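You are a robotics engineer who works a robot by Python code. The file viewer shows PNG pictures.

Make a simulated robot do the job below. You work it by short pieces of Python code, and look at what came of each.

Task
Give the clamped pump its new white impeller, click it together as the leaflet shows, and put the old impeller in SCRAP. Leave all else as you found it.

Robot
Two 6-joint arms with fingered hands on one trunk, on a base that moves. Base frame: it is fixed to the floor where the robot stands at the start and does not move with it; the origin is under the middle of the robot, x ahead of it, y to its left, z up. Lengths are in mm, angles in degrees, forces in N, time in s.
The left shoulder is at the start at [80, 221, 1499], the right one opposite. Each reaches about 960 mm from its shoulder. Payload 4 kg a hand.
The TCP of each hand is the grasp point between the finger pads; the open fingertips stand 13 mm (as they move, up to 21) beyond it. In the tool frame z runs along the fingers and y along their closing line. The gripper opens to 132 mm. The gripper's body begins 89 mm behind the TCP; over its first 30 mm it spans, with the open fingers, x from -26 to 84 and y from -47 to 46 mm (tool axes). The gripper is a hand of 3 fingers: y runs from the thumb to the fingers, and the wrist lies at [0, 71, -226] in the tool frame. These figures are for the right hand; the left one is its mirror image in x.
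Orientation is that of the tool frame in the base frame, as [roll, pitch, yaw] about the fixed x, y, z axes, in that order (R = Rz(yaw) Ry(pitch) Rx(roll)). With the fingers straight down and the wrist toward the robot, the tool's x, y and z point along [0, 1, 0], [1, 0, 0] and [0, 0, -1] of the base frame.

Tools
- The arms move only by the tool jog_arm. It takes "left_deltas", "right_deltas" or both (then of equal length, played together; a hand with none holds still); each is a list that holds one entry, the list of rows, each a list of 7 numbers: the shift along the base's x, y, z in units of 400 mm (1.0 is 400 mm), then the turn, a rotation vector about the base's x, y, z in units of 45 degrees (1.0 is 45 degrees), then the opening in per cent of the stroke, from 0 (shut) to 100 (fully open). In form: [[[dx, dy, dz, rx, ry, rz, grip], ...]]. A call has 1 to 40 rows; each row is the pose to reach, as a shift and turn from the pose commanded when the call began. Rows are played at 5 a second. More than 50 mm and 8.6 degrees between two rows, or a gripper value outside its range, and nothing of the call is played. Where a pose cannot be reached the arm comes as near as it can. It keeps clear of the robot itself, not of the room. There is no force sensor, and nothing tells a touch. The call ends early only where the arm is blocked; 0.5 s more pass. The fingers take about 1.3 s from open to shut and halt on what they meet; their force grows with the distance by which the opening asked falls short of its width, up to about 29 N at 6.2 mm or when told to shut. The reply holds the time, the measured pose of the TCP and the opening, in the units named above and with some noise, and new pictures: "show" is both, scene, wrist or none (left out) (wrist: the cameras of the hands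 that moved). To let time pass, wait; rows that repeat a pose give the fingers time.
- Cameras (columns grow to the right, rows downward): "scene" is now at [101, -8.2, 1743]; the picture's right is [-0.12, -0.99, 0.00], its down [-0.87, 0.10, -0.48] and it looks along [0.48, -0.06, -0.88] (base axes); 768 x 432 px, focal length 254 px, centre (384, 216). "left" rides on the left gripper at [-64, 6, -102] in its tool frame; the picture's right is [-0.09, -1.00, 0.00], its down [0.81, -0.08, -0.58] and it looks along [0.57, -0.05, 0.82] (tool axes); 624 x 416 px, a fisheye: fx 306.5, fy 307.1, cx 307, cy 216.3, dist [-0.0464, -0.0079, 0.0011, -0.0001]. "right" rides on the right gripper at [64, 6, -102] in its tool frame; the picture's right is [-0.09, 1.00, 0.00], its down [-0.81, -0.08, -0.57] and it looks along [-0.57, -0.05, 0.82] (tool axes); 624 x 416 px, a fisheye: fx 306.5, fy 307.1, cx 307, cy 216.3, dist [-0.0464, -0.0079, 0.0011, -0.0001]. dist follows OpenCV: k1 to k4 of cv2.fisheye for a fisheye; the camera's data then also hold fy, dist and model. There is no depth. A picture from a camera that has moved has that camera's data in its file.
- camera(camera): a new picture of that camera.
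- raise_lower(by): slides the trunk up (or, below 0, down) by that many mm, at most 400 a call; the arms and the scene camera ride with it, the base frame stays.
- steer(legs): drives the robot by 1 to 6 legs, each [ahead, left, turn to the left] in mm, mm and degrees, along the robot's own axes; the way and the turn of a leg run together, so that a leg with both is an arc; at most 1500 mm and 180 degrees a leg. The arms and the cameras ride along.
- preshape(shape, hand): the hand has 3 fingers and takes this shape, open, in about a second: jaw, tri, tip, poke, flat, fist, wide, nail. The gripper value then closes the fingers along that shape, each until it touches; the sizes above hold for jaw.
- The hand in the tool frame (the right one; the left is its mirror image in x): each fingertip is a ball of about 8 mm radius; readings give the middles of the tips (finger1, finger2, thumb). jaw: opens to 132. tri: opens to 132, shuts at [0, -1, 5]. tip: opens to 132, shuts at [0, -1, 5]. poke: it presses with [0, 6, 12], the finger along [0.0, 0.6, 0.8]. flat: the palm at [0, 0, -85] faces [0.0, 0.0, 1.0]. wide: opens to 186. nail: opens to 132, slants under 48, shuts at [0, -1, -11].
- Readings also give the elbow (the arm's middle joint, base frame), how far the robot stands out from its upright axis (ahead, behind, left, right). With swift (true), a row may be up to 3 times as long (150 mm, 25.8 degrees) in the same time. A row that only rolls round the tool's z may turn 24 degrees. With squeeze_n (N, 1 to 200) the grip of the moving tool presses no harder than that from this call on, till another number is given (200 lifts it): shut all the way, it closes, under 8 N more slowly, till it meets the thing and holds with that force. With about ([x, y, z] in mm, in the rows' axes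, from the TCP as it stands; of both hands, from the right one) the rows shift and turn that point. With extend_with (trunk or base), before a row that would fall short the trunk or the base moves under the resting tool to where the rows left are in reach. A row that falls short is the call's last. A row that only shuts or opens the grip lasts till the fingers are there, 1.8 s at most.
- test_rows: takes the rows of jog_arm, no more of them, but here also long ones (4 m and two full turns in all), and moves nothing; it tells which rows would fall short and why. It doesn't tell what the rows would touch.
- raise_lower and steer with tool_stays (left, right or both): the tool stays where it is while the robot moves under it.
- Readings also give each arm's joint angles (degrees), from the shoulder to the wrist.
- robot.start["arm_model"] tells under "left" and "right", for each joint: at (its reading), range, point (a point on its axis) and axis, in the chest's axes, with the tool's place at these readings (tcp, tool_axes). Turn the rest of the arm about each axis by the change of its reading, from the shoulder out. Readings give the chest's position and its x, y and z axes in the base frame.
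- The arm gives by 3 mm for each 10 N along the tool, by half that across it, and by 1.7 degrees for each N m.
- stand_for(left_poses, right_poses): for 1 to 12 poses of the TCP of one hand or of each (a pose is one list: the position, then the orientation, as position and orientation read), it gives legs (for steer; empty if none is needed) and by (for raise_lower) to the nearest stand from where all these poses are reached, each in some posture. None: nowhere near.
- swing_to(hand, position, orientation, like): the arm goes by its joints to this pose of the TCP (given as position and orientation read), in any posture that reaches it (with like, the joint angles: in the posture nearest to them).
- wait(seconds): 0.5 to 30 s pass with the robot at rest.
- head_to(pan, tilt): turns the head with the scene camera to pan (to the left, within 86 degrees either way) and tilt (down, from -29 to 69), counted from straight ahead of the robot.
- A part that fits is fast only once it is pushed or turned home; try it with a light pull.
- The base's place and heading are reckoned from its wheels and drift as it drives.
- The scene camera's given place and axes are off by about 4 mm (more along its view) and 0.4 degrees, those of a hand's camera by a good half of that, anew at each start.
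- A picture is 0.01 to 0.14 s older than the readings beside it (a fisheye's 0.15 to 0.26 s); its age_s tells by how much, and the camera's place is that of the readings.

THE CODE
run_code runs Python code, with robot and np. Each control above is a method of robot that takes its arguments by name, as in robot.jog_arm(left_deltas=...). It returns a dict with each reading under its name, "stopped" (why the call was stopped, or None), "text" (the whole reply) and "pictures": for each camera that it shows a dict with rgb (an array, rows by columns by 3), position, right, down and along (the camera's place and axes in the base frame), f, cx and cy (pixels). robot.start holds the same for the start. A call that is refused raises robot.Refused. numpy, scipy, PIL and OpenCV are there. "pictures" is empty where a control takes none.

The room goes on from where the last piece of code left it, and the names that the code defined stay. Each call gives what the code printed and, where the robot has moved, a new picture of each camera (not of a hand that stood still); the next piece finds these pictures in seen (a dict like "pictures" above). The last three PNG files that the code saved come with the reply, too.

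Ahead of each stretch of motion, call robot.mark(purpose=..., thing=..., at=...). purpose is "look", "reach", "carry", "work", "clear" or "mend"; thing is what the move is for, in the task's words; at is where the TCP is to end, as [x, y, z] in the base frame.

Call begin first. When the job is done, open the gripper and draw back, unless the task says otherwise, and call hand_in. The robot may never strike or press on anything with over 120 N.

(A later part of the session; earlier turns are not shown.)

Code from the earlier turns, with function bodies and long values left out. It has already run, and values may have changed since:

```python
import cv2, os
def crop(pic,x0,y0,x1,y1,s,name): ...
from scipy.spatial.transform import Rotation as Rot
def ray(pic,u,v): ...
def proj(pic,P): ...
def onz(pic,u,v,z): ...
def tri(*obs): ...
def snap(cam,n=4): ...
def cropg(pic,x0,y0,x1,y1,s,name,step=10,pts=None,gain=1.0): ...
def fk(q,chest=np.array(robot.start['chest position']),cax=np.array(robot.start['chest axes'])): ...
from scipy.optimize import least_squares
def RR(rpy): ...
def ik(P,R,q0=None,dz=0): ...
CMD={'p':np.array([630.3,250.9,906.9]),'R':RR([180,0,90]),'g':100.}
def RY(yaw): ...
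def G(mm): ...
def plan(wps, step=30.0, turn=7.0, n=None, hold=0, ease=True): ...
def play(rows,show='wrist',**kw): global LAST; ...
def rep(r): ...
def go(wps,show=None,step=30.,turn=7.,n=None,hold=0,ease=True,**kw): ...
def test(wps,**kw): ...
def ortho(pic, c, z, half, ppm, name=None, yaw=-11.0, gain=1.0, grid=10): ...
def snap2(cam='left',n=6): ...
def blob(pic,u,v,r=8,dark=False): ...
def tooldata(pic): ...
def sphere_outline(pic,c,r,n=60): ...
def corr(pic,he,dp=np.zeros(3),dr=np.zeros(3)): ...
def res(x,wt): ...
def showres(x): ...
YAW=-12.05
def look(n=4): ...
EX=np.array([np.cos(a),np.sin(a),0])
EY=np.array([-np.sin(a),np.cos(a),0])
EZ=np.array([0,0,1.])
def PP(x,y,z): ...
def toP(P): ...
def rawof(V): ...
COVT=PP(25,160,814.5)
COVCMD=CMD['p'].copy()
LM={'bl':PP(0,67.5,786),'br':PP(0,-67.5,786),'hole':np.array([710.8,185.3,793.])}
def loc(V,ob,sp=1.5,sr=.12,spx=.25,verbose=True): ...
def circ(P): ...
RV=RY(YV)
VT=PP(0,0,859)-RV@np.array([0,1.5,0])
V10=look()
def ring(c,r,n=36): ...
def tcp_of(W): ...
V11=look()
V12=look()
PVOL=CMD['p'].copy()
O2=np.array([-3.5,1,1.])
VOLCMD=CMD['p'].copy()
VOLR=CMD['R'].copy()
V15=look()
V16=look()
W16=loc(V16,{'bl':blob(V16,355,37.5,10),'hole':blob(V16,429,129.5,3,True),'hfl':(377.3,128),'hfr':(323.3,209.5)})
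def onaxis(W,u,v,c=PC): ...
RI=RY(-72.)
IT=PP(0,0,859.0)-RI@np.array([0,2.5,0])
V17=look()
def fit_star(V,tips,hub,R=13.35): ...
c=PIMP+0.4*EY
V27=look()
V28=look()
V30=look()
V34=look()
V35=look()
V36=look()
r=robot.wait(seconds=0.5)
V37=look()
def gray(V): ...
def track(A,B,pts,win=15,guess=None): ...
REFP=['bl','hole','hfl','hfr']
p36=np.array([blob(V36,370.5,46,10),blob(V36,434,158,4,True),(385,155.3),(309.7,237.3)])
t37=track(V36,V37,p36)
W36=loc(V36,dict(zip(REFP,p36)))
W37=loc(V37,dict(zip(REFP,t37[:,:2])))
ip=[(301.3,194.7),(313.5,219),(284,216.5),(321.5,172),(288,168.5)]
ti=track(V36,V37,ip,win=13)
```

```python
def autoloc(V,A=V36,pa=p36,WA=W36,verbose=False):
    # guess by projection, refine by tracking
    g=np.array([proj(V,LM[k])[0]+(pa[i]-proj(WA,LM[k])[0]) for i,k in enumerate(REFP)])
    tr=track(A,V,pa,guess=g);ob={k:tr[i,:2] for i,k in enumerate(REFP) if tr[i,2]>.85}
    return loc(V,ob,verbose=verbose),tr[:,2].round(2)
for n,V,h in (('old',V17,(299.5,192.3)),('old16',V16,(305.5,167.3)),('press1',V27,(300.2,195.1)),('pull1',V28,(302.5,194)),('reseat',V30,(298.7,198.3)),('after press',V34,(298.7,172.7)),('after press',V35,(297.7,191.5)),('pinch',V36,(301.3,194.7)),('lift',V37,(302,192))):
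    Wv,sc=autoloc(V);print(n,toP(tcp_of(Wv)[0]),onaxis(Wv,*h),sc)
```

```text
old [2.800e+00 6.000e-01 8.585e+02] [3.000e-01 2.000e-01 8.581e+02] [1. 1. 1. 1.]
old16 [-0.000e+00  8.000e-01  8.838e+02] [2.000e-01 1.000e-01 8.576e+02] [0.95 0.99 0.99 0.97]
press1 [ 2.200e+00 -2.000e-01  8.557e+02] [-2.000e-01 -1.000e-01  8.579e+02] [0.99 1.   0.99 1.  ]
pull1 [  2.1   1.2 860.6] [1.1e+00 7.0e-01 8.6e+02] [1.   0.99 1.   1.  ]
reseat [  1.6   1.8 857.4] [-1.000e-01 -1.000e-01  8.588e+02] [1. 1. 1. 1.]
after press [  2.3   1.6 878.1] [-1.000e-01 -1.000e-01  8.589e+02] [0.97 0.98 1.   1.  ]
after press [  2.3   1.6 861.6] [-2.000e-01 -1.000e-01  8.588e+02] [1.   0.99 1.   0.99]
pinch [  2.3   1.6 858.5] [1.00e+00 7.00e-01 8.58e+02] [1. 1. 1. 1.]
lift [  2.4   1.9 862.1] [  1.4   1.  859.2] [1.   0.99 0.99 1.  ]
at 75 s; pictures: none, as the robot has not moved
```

```python
robot.mark(purpose='clear',thing='new white impeller',at=(IT+[0,0,22]).round(1).tolist())
go([(c+[0,0,2.2]+RI@[0.3,1.3,0],None,None)],n=1)
play([[0,0,0,0,0,0,G(36)]],None,squeeze_n=200)
V38=look()
# volute: grip 1.5 mm higher on its wall than before
VG=VOLCMD+[0,0,1.0]
robot.mark(purpose='reach',thing='grey volute',at=(VG+O2).round(1).tolist())
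go([(c+[0,0,22],None,G(42)),(PP(-40,58,872)-O2,VOLR,G(52)),(VG+[0,0,30],None,G(54)),(VG,None,None)],step=24)
robot.wait(seconds=0.5);V39=look()
Wv,sc=autoloc(V38);print(onaxis(Wv,*track(V37,V38,[(302,192)],win=21)[0,:2]))
cropg(V38,235,120,395,250,5,'b.png',10,gain=1.3)
cropg(V39,170,60,470,340,4,'a.png',10,gain=1.3)
```

```text
t 75.5 stopped None | cmd [633.8 161.4 860.3] pos [629.5, 162.6, 862.9] ori [-179.8, 0.0, -72.1] gap 21.2 
  tips [[-11.6, 17.2, 5.8], [11.3, 17.5, 5.1], [-0.1, -19.6, 4.4]] q [-9.5, 16.6, 0.0, 84.6, -19.1, -65.4, -150.2] chest [2.8, -0.2, 1407.8]
t 76.6 stopped None | cmd [633.8 161.4 860.3] pos [629.4, 162.5, 862.8] ori [-179.9, 0.0, -72.1] gap 35.5 
  tips [[-12.5, 25.8, 6.5], [12.2, 27.1, 5.2], [-0.2, -27.1, 3.4]] q [-9.5, 16.6, 0.0, 84.6, -19.0, -65.5, -150.1] chest [2.8, -0.2, 1407.8]
t 79.1 stopped None | cmd [592.6 251.8 794.5] pos [587.9, 251.8, 796.6] ori [-179.9, -0.1, -70.1] gap 53.2 
  tips [[-12.2, 33.8, 5.1], [11.9, 33.9, 4.3], [0.4, -35.9, 3.8]] q [1.0, 9.0, 0.0, 83.8, -14.6, -55.0, -156.7] chest [2.6, 0.1, 1407.8]
[-1.000e-01 -1.000e-01  8.587e+02]
at 80 s; pictures: scene, left, b.png, a.png
```

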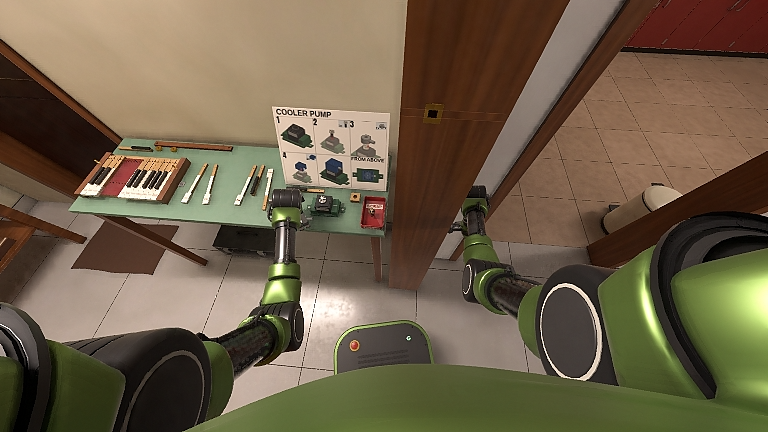

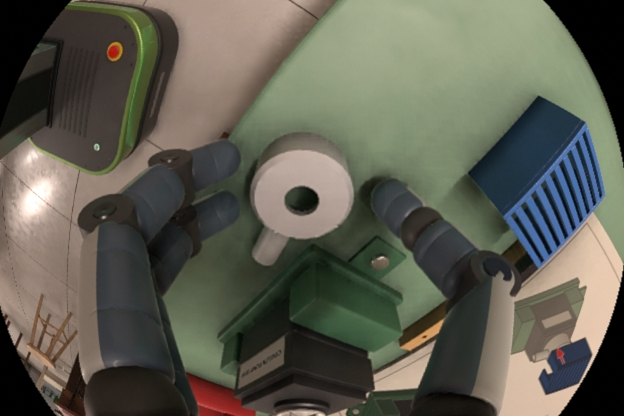

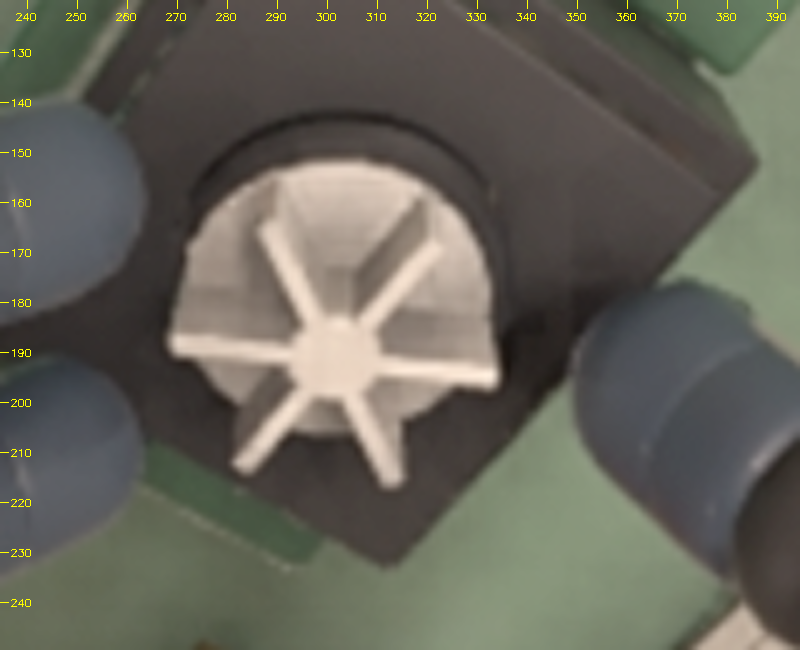

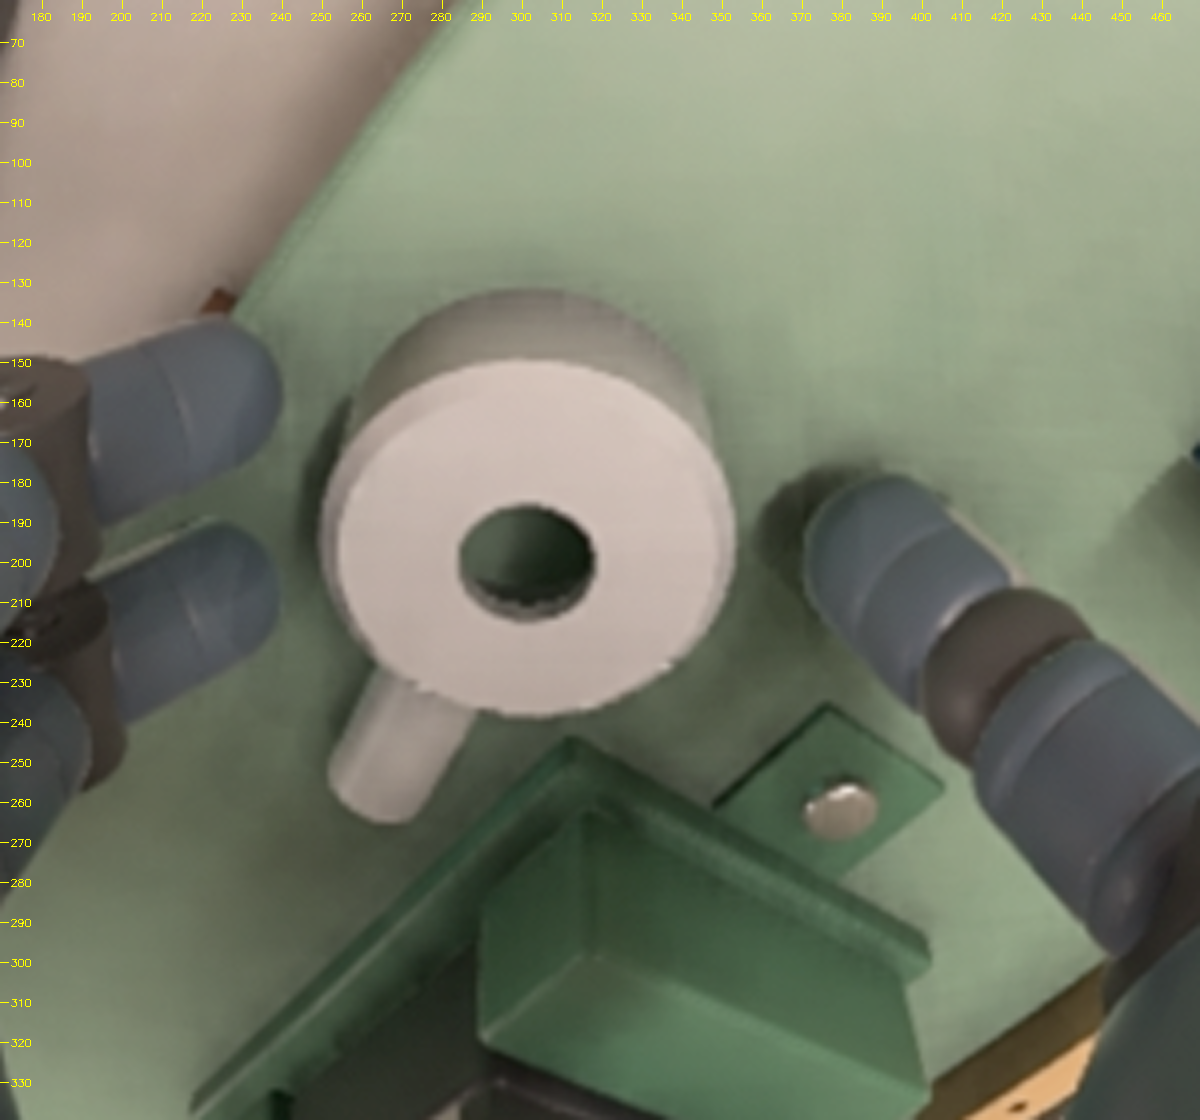

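```python
cropg(V15,262,380,346,416,14,'a.png',5,gain=2.0);cropg(V39,262,380,346,416,14,'b.png',5,gain=2.0)
print(track(V15,V39,[(300,378),(360,392),(250,398),(313,246),(380,263)],win=17))
print(proj(V39,[PP(-7,11.3,z) for z in (843,845,846,847,848,849)]))
```

```text
[[298.7        375.2          0.95299023]
 [358.6        389.55         0.98417097]
 [249.4        395.05         0.98578137]
 [312.6        243.65         0.99114275]
 [378.7        260.7          0.9688161 ]]
[[305.07290531 393.54851835]
 [305.08013627 397.03183291]
 [305.08386794 398.78193311]
 [305.08767807 400.53748451]
 [305.09156741 402.29834959]
 [305.09553669 404.06438722]]
at 80 s; pictures: a.png, b.png
```

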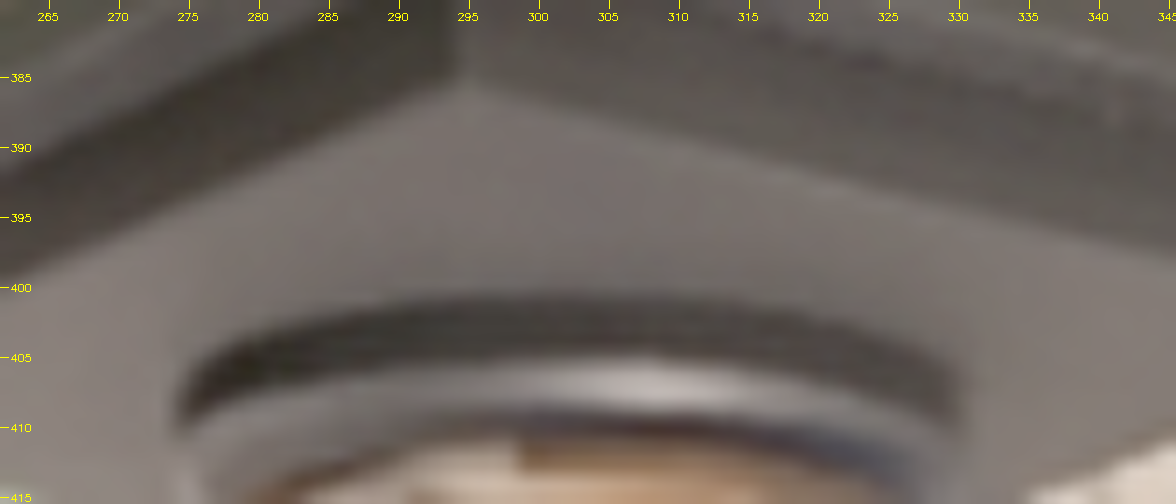

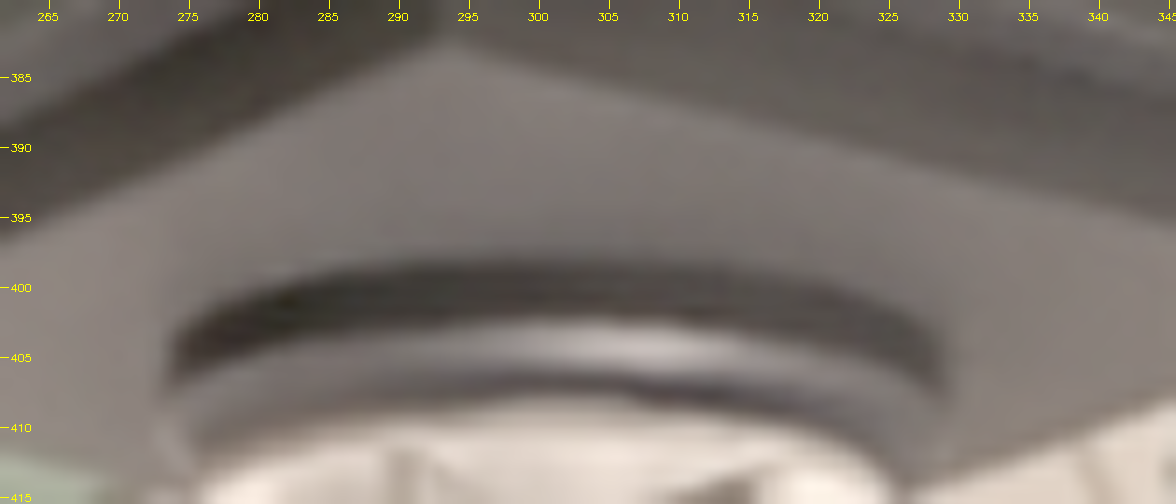

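```python
robot.mark(purpose='reach',thing='grey volute',at=(VG+O2+[0,0,2]).round(1).tolist())
go([(VG+[0,0,2],None,G(44))],n=1)
play([[0,0,0,0,0,0,G(22)]],None,squeeze_n=24)
V40=look()
robot.mark(purpose='carry',thing='grey volute, onto the pump',at=(VT+[0,0,2]).round(1).tolist())
go([(VG+[0,0,30],None,None),(PP(-50,70,880)-O2,RY(-72),None),(PVOL+[-12,22,38],RY(-78),None),(PVOL+[0,0,29],RV,None)],step=24)
robot.wait(seconds=0.5);V41=look()
cropg(V40,170,60,470,340,2.5,'b.png',10,gain=1.3)
cropg(V41,215,90,400,280,6,'a.png',10,gain=1.3)
```

```text
t 80.3 stopped None | cmd [592.6 251.8 796.5] pos [588.2, 252.1, 798.4] ori [-179.9, -0.1, -70.1] gap 39.0 
  tips [[-11.7, 26.3, 4.2], [12.1, 24.6, 4.2], [0.2, -24.2, 2.3]] q [1.0, 8.9, 0.0, 84.1, -14.6, -55.2, -156.8] chest [2.5, 0.1, 1407.8]
t 81.5 stopped None | cmd [592.6 251.8 796.5] pos [588.3, 252.1, 798.4] ori [-179.9, -0.1, -70.1] gap 31.4 
  tips [[-11.7, 24.4, 5.4], [12.1, 22.9, 5.1], [0.2, -21.7, 3.4]] q [1.0, 8.9, 0.0, 84.1, -14.6, -55.2, -156.7] chest [2.5, 0.1, 1407.8]
t 84.0 stopped None | cmd [634.4 161.  886.5] pos [631.1, 161.3, 890.2] ori [-179.9, 0.0, -79.9] gap 31.4 
  tips [[-11.7, 24.4, 5.4], [12.1, 22.9, 5.1], [0.2, -21.7, 3.4]] q [-8.5, 16.5, 0.0, 89.4, -12.8, -67.6, -160.6] chest [2.9, -0.3, 1407.8]
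at 85 s; pictures: scene, left, b.png, a.png
```

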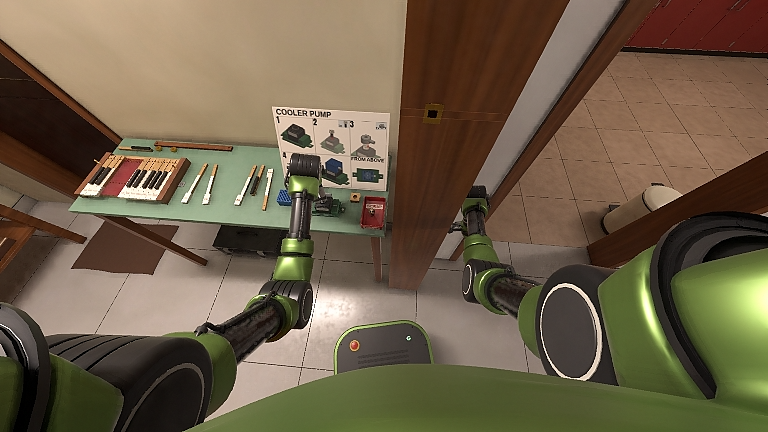

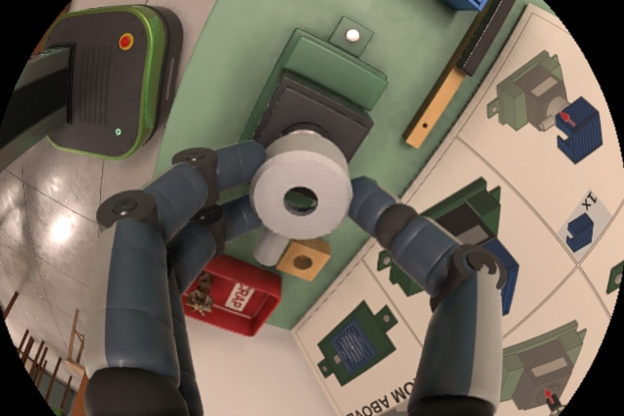

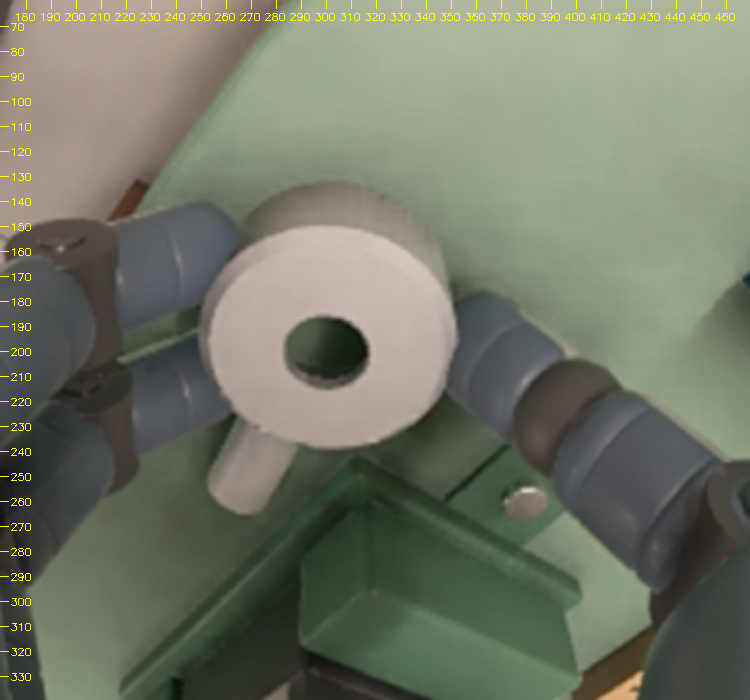

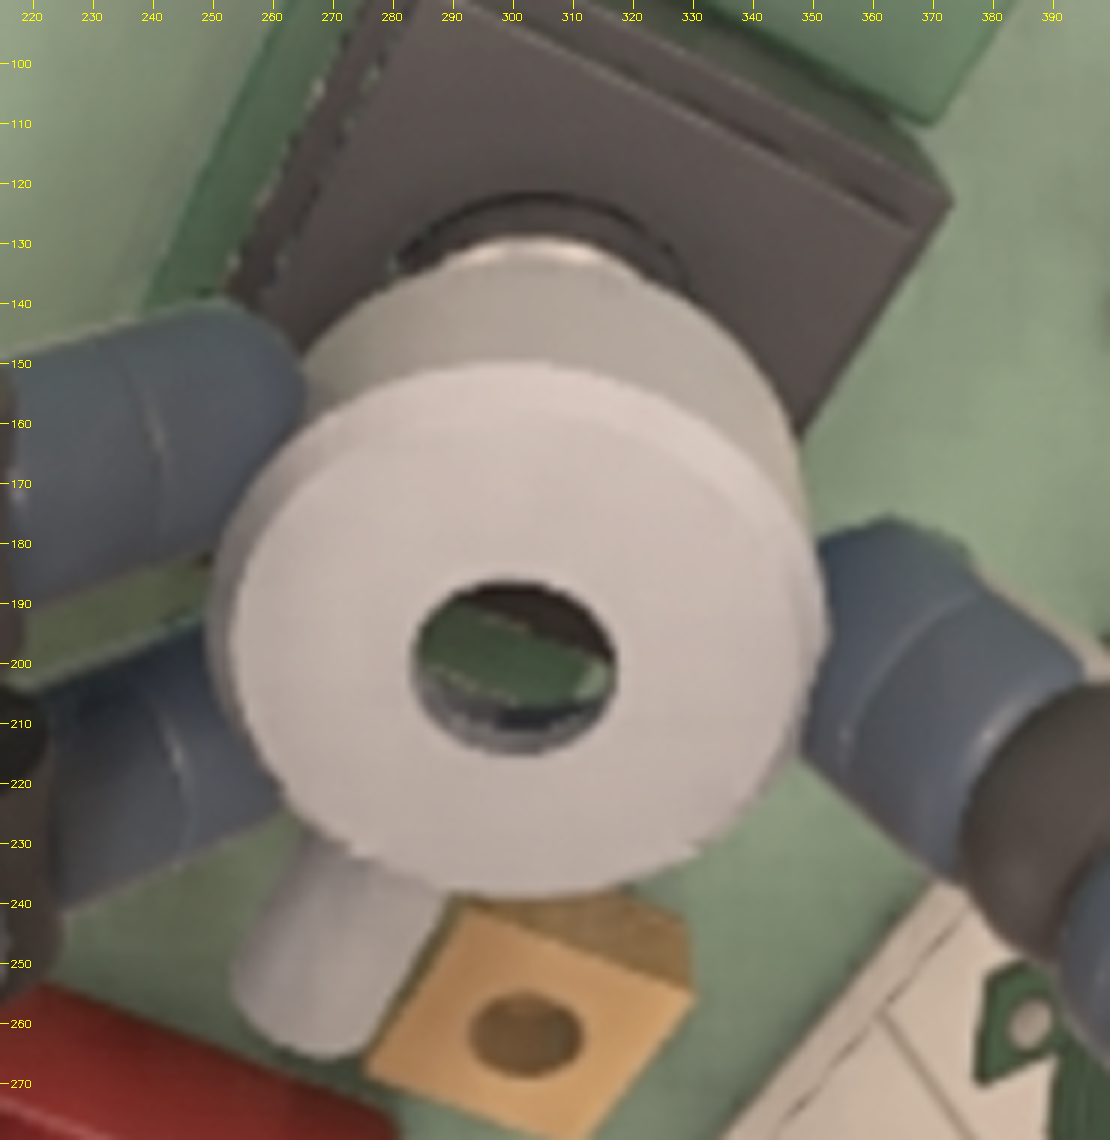

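```python
from scipy.ndimage import map_coordinates, gaussian_filter
def edge_near(V,uv,nrm,rng=3.0):
    img=gaussian_filter(V['rgb'].astype(float),(.5,.5,0));s=np.arange(-rng,rng+.01,.1);out=[];w=[]
    for p,n in zip(uv,nrm):
        q=p+s[:,None]*n;pr=np.stack([map_coordinates(img[...,k],[q[:,1],q[:,0]],order=3,mode='nearest',prefilter=False) for k in range(3)],1)
        g=np.linalg.norm(np.gradient(pr,axis=0),axis=1)*10;i=g.argmax();out.append(p+s[i]*n);w.append(g[i] if 0<i<len(s)-1 else 0)
    return np.array(out),np.array(w)
def vol_model(V,pose,D):
    # pose: x,y,z of bottom centre in the pump frame, then rotvec (deg); D: R,Hrim,Htop,rhole,zpipe,rpipe
    R,Hr,Ht,rh,zp,rp=D;B=np.c_[EX,EY,EZ];Rm=B@Rot.from_rotvec(pose[3:],degrees=True).as_matrix();o=PP(*pose[:3])
    cam=Rm.T@(V['position']-o);a0=np.arctan2(cam[1],cam[0]);P=[];T=[]
    def arc(r,z,angs):
        for a in np.radians(angs)+a0: P.append([r*np.cos(a),r*np.sin(a),z]);T.append([-np.sin(a),np.cos(a),0])
    arc(R,0,np.arange(-55,56,10));arc(R,Hr,np.arange(-60,61,10));arc(R,Hr,np.r_[np.arange(115,150,8),np.arange(-150,-100,8)]);arc(rh,Ht,np.arange(-100,101,20))
    dv=np.array([cam[0],cam[2]-zp]);b=np.arctan2(dv[1],dv[0]);h=np.arccos(rp/np.linalg.norm(dv))
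    for sg in (1,-1):
        for y in np.arange(-31,-40,-2.): P.append([rp*np.cos(b+sg*h),y,zp+rp*np.sin(b+sg*h)]);T.append([0,1,0])
    P=o+np.array(P)@Rm.T;T=np.array(T)@Rm.T;uv=proj(V,P);tt=proj(V,P+.1*T)-uv;tt/=np.linalg.norm(tt,axis=1)[:,None]
    return uv,np.c_[-tt[:,1],tt[:,0]]
def fit_vol(V,pose,D,fitD=False,rngs=(3.5,2,1.5),name=None):
    pose=np.array(pose,float);D=np.array(D,float)
    for rg in rngs:
        uv,n=vol_model(V,pose,D);E,w=edge_near(V,uv,n,rg);ok=w>4
        def f(x):
            u,nn=vol_model(V,pose if fitD else x,x if fitD else D);return ((u-E)*nn).sum(1)[ok]
        s=least_squares(f,D if fitD else pose,loss='soft_l1',f_scale=.3,diff_step=None,x_scale=1.)
        if fitD:D=s.x
        else:pose=s.x
    if name: cropg(V,215,110,400,290,6,name,10,gain=1.3,pts=vol_model(V,pose,D)[0])
    return (D if fitD else pose).round(2),np.median(np.abs(s.fun)).round(2),ok.sum()
W11,sc=autoloc(V11,V16,np.array([blob(V16,355,37.5,10),blob(V16,429,129.5,3,True),(377.3,128),(323.3,209.5)]),W16,True);print(sc,toP(tcp_of(W11)[0]))
P16=np.array([blob(V16,355,37.5,10),blob(V16,429,129.5,3,True),(377.3,128),(323.3,209.5)])
Dv,e,n=fit_vol(W11,[0.2,0.1,843,0,0,0],[19.4,19,21,6.4,10.5,6],True,name='b.png');print(Dv,e,n)
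print('seated V11',fit_vol(W11,[0,0,843,0,0,0],Dv))
W12,sc=autoloc(V12,V16,P16,W16);print('V12',fit_vol(W12,[0,0,843,0,0,0],Dv))
W10b,sc=autoloc(V10,V16,P16,W16);print('V10',fit_vol(W10b,[0,0,843,0,0,0],Dv))
W41,sc=autoloc(V41,V16,P16,W16,True);print(sc,toP(tcp_of(W41)[0]))
print('now',fit_vol(W41,[0,0,873,0,0,1.5],Dv,name='a.png'))
```

```text
loc shift [-0.91  1.15 -0.91 -0.02  0.02 -0.05] res [-0.01 -0.02 -0.07  0.16  0.05 -0.12]
[ 0.93  0.97  1.   -0.36] [ 1.500e+00 -4.000e-01  8.585e+02]
[19.46 18.85 21.    6.33 10.21  6.1 ] 0.29 56
seated V11 (array([ 3.0000e-02,  1.0000e-01,  8.4299e+02,  3.0000e-01, -8.0000e-02,
        3.8000e-01]), np.float64(0.12), np.int64(56))
V12 (array([-1.2000e-01,  8.0000e-02,  8.4335e+02,  1.1000e-01,  2.0000e-02,
        3.0000e-01]), np.float64(0.14), np.int64(54))
V10 (array([ 7.000e-02,  8.000e-02,  8.431e+02,  3.000e-01, -1.000e-01,
        1.100e-01]), np.float64(0.11), np.int64(58))
loc shift [ 0.12  1.7  -1.   -0.    0.03 -0.02] res [-0.03 -0.02 -0.13  0.12  0.12 -0.1 ]
[0.99 1.   0.99 0.62] [6.000e-01 0.000e+00 8.892e+02]
now (array([-8.0000e-01,  4.4000e-01,  8.7421e+02,  8.9000e-01, -2.1600e+00,
        2.2800e+00]), np.float64(0.13), np.int64(48))
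at 85 s; pictures: b.png, a.png
```

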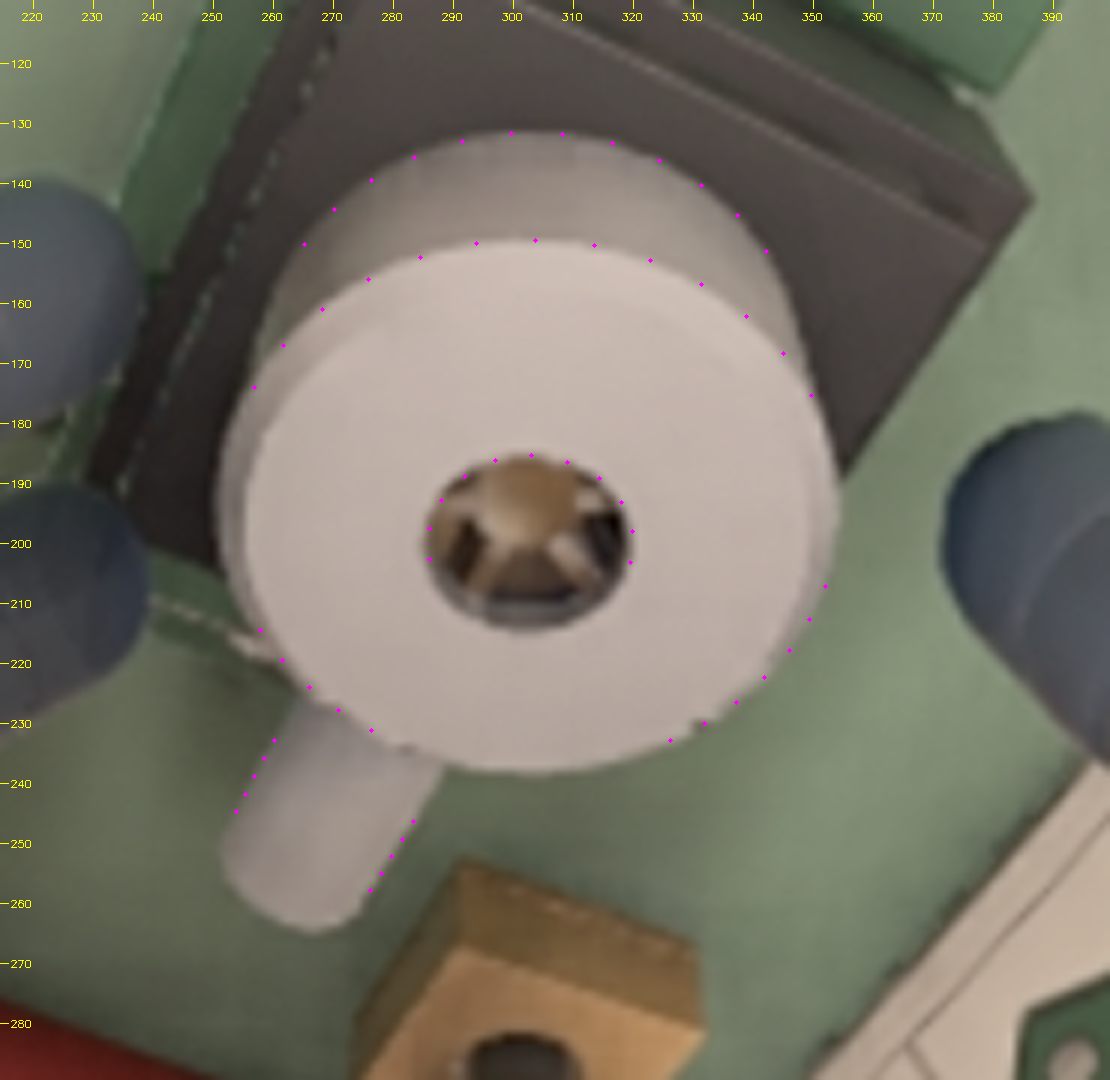

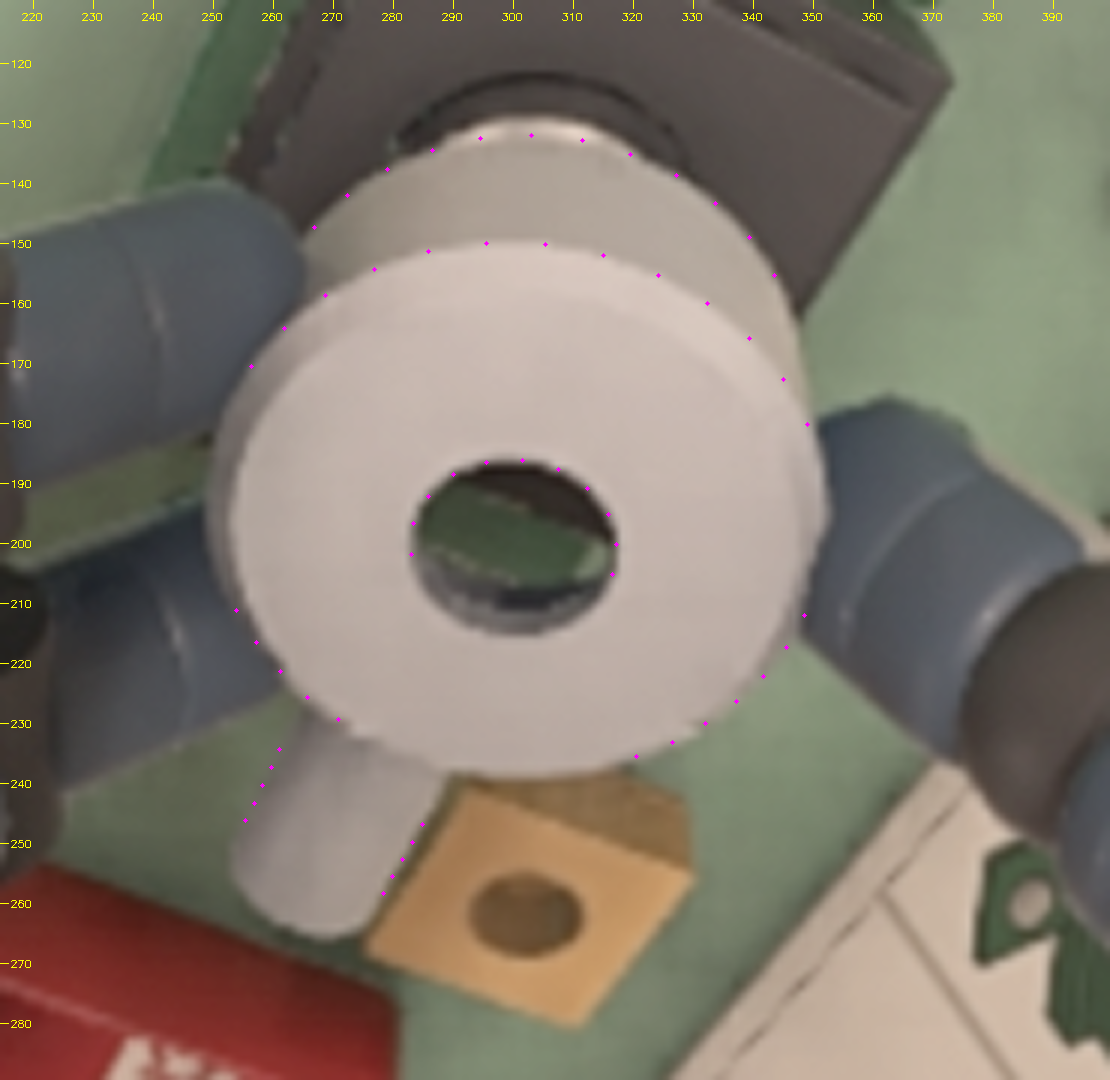

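```python
np.set_printoptions(suppress=True,precision=2)
B=np.c_[EX,EY,EZ]
def correct(W,pose,goal):
    # returns the new commanded position and orientation that take the held part from pose to goal
    t,_=tcp_of(W);dR=B@(Rot.from_rotvec(goal[3:],degrees=True)*Rot.from_rotvec(pose[3:],degrees=True).inv()).as_matrix()@B.T
    tn=PP(*goal[:3])+dR@(t-PP(*pose[:3]));return CMD['p']+tn-t,dR@CMD['R']
pv,_,_=fit_vol(W41,[0,0,873,0,0,1.5],Dv)
VREF=np.array([0.08,0.1,843,0.3,-0.1,0.25])
p,R=correct(W41,pv,VREF+[0,0,7,0,0,0]);print(p-CMD['p'])
robot.mark(purpose='work',thing='grey volute, onto its seat',at=(VT).round(1).tolist())
go([(p+[0,0,16],R,None),(p,None,None)],step=6)
robot.wait(seconds=0.5);V42=look()
W42,sc=autoloc(V42,V16,P16,W16,True);print(sc,toP(tcp_of(W42)[0]))
pv,e,n=fit_vol(W42,VREF+[0,0,7,0,0,0],Dv,name='a.png');print(pv,e,n)
```

```text
[  1.32  -0.53 -24.27]
t 86.2 stopped None | cmd [635.8 160.5 862.2] pos [632.8, 160.3, 863.1] ori [177.8, 0.1, -82.1] gap 31.5 
  tips [[-11.7, 24.4, 5.4], [12.2, 22.4, 4.9], [-0.2, -22.5, 3.0]] q [-8.1, 17.6, 0.0, 83.7, -10.9, -65.0, -162.6] chest [2.9, -0.2, 1407.8]
loc shift [ 0.85 -0.16 -1.07 -0.01 -0.06 -0.03] res [ 0.08  0.06  0.05  0.03 -0.09 -0.07]
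[ 0.95  0.95  0.99 -0.25] [  2.4  -0.5 863. ]
[  0.44  -0.33 847.54   0.2    0.14   0.26] 0.12 56
at 87 s; pictures: scene, left, a.png
```

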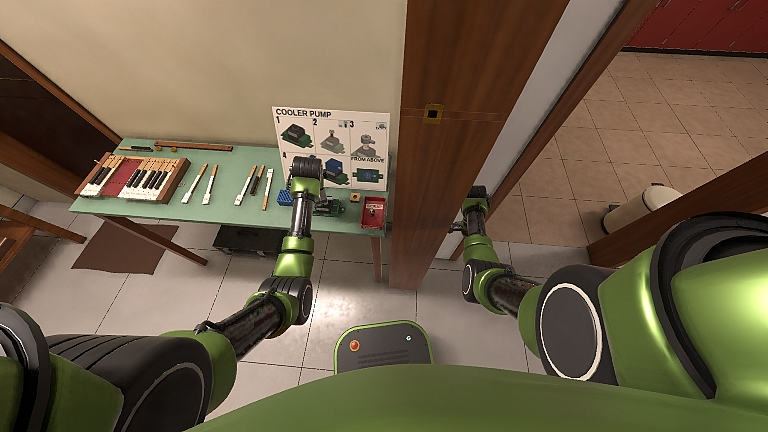

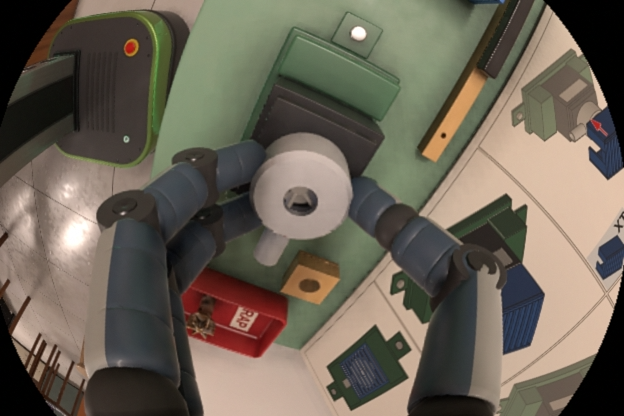

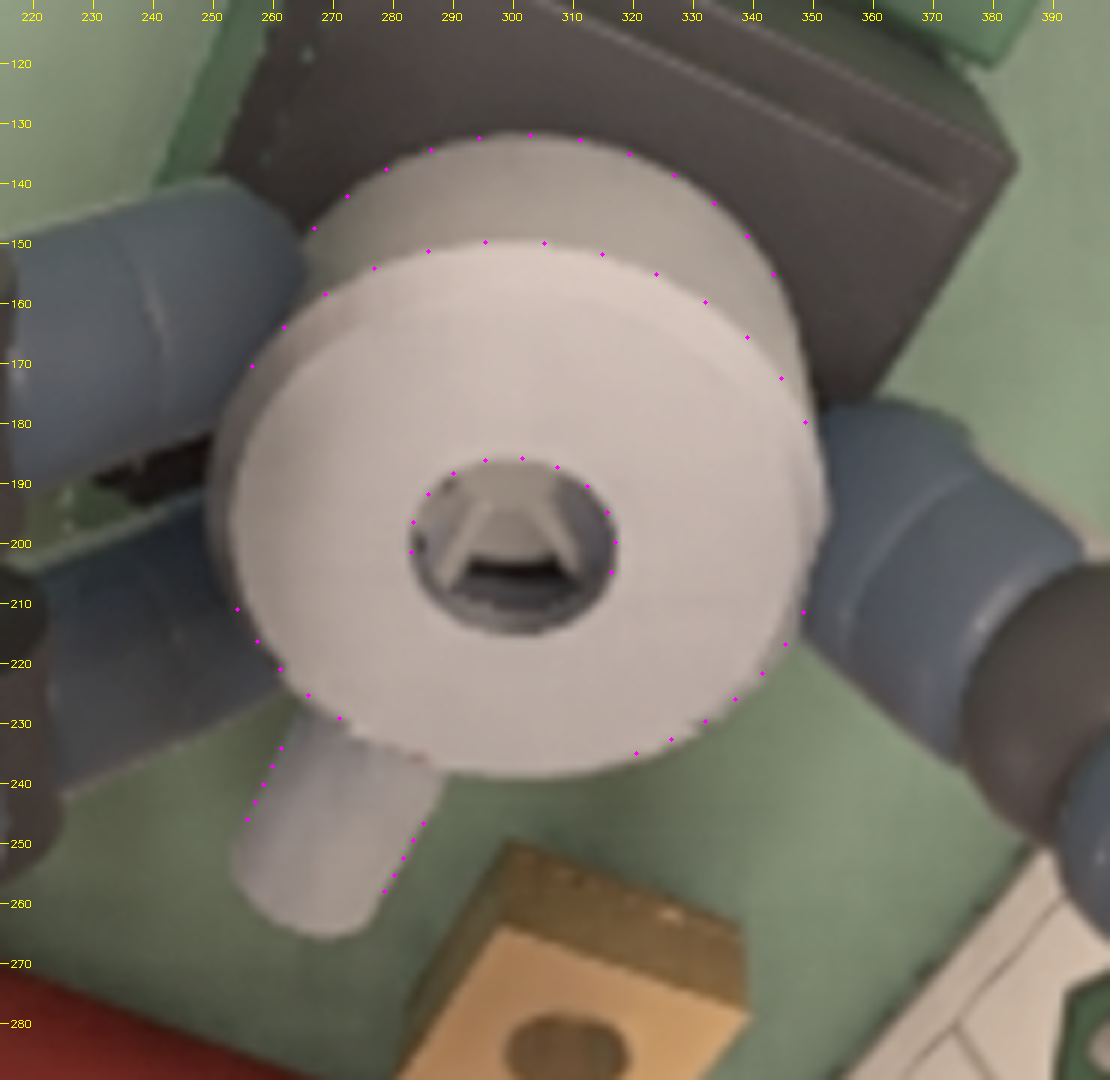

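```python
p,R=correct(W42,pv,VREF);VSEAT=p.copy()
robot.mark(purpose='work',thing='grey volute, press home',at=(VT-[0,0,1]).round(1).tolist())
go([(p+[0,0,1.5],R,None),(p+[-1,0,-6.5],None,None)],step=2.2)
r=robot.wait(seconds=0.5);rep(r);V43=look()
W43,sc=autoloc(V43,V16,P16,W16,True);print(sc,toP(tcp_of(W43)[0]))
pv,e,n=fit_vol(W43,VREF,Dv,name='a.png');print(pv,e,n)
```

```text
t 88.4 stopped None | cmd [634.4 161.  851.2] pos [631.2, 160.9, 858.5] ori [178.1, 0.1, -82.1] gap 31.5 
  tips [[-11.7, 24.4, 5.4], [12.2, 22.4, 4.9], [0.2, -22.3, 2.4]] q [-8.0, 17.5, 0.0, 82.8, -10.9, -63.7, -162.5] chest [2.1, -1.5, 1407.5]
t 88.9 stopped None | cmd [634.4 161.  851.2] pos [631.2, 160.9, 858.5] ori [178.1, 0.1, -82.1] gap 31.5 
  tips [[-11.7, 24.4, 5.4], [12.2, 22.4, 4.9], [0.2, -22.3, 2.4]] q [-8.0, 17.5, 0.0, 82.8, -10.9, -63.6, -162.5] chest [2.0, -1.5, 1407.5]
loc shift [-0.17  1.79 -1.43  0.01 -0.08 -0.05] res [ 0.09  0.05  0.08  0.11 -0.12 -0.14]
[ 0.92  0.94  0.99 -0.25] [  1.9  -0.2 857.4]
[ -0.06  -0.04 842.9    0.17  -0.05   0.22] 0.2 55
at 89 s; pictures: scene, left, a.png
```

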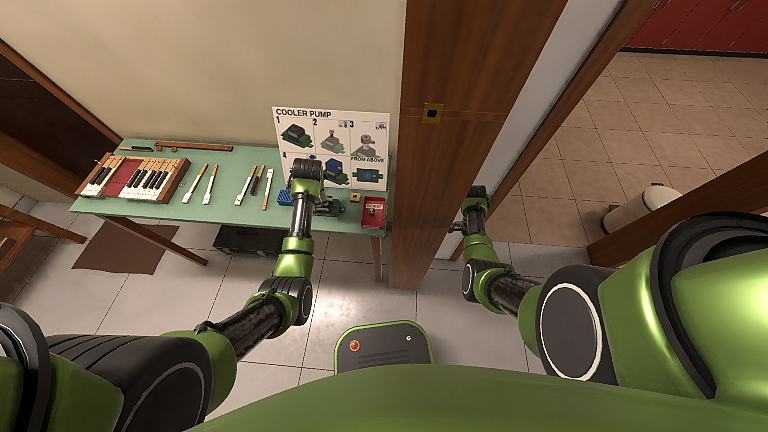

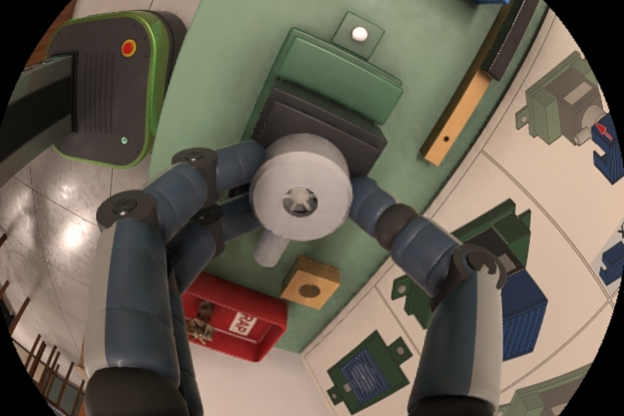

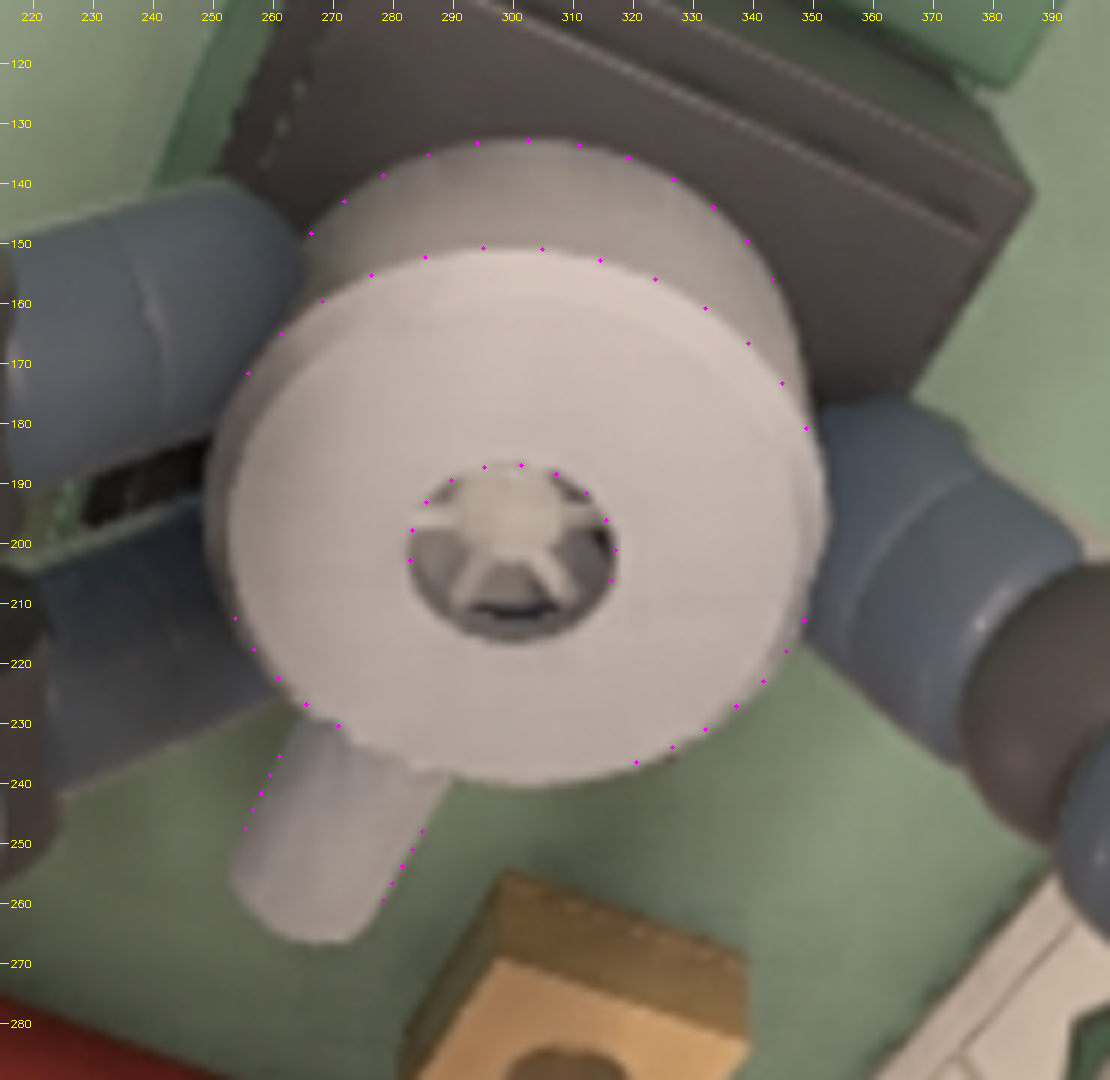

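```python
robot.mark(purpose='work',thing='grey volute, light pull to check',at=(VT+[0,0,4]).round(1).tolist())
go([(VSEAT+[0,0,-1.0],None,None)],n=2)
go([(VSEAT+[0,0,-1.0],None,None),(VSEAT+[0,0,4],None,None)],n=5,ease=False,step=1.5,squeeze_n=1.5)
r=robot.wait(seconds=0.5);rep(r);V44=look()
W44,sc=autoloc(V44,V16,P16,W16,True);print(sc,toP(tcp_of(W44)[0]))
pv,e,n=fit_vol(W44,VREF+[0,0,1,0,0,0],Dv,name='a.png');print(pv,e,n)
```

```text
t 89.6 stopped None | cmd [635.4 161.  856.7] pos [631.1, 161.8, 858.4] ori [177.9, 0.2, -82.1] gap 31.2 
  tips [[-11.7, 24.4, 5.4], [12.2, 22.4, 4.9], [0.3, -23.3, 3.2]] q [-8.0, 17.4, 0.0, 83.2, -10.9, -64.1, -162.6] chest [4.0, -1.0, 1408.7]
t 91.0 stopped None | cmd [635.4 161.  861.7] pos [631.4, 162.4, 863.0] ori [177.9, 0.2, -82.0] gap 32.2 
  tips [[-11.8, 25.4, 4.7], [11.8, 24.5, 5.4], [0.1, -24.7, 3.9]] q [-8.0, 17.4, 0.0, 84.0, -10.9, -64.7, -162.7] chest [4.4, -0.8, 1408.9]
t 91.5 stopped None | cmd [635.4 161.  861.7] pos [631.8, 162.5, 863.5] ori [177.9, 0.1, -81.9] gap 32.0 
  tips [[-11.8, 25.4, 4.7], [12.3, 25.4, 5.3], [0.1, -24.7, 3.9]] q [-8.0, 17.4, 0.0, 84.0, -10.9, -64.7, -162.7] chest [4.3, -0.8, 1408.9]
loc shift [-0.8   0.79 -1.63 -0.06 -0.01 -0.05] res [-0.03  0.06 -0.01  0.21  0.02 -0.2 ]
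[0.95 0.95 0.99 0.32] [  1.8   0.6 862.3]
[  0.03  -0.07 842.74   0.18  -0.24   0.21] 0.15 55
at 92 s; pictures: scene, left, a.png
```

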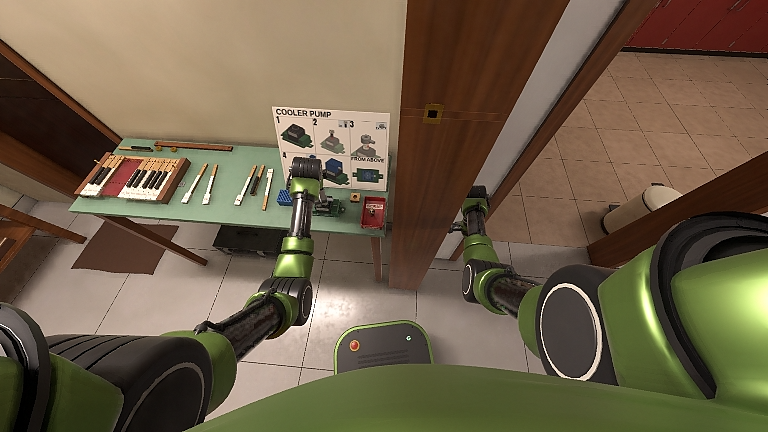

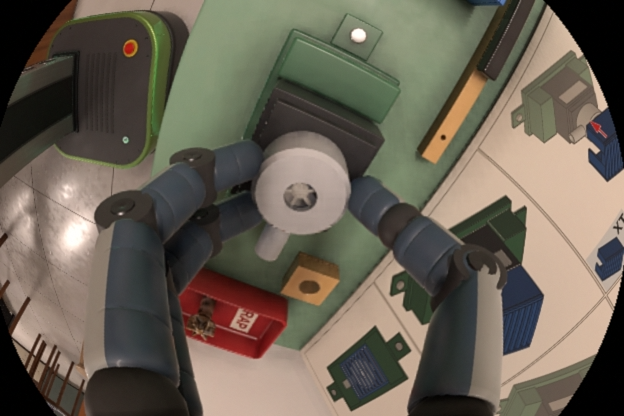

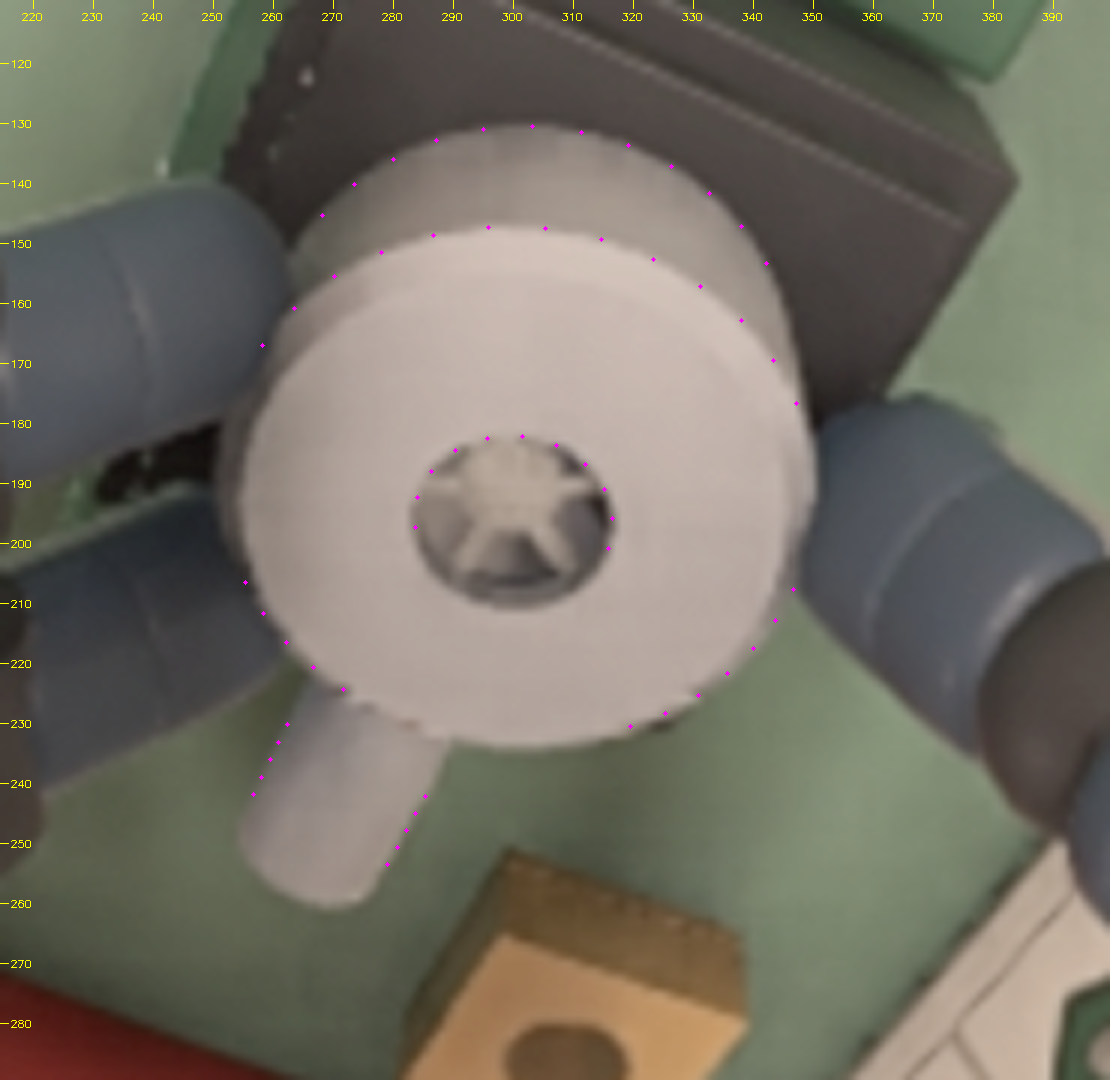

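```python
robot.mark(purpose='clear',thing='grey volute',at=(VT+[0,0,26]).round(1).tolist())
play([[0,0,0,0,0,0,G(50)]],None,squeeze_n=200)
V45=look()
RC=RY(YAW)
robot.mark(purpose='reach',thing='blue cover',at=COVT.round(1).tolist())
go([(CMD['p']+[0,0,22],None,G(56)),(PP(14,90,885)-O2,RY(-42),G(70)),(COVCMD+[0,0,34],RC,G(76)),(COVCMD,None,None)],step=24)
robot.wait(seconds=0.5);V46=look()
W45,sc=autoloc(V45,V16,P16,W16,True);print(fit_vol(W45,VREF,Dv))
cropg(V46,130,40,490,330,3.5,'a.png',20,gain=1.3)
```

```text
t 92.7 stopped None | cmd [635.4 161.  861.7] pos [630.9, 161.7, 863.9] ori [177.9, 0.1, -81.9] gap 48.3 
  tips [[-12.2, 32.6, 6.5], [12.0, 33.8, 5.9], [0.2, -33.8, 3.7]] q [-7.9, 17.5, 0.0, 84.0, -10.9, -64.9, -162.8] chest [4.3, -0.8, 1408.9]
t 96.8 stopped None | cmd [689.7 312.3 813.5] pos [686.3, 312.1, 816.8] ori [179.8, 0.1, -12.2] gap 76.3 
  tips [[-11.7, 45.9, 6.1], [11.7, 46.0, 5.6], [0.4, -46.3, 4.0]] q [2.3, 37.3, 0.0, 43.8, -40.2, -73.8, -95.4] chest [4.2, -0.0, 1408.5]
loc shift [-0.13  0.01 -0.94 -0.01 -0.06 -0.06] res [ 0.11  0.02  0.02  0.09 -0.11 -0.09]
(array([ -0.12,  -0.04, 843.08,   0.06,  -0.28,  -0.03]), np.float64(0.15), np.int64(56))
at 97 s; pictures: scene, left, a.png
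```

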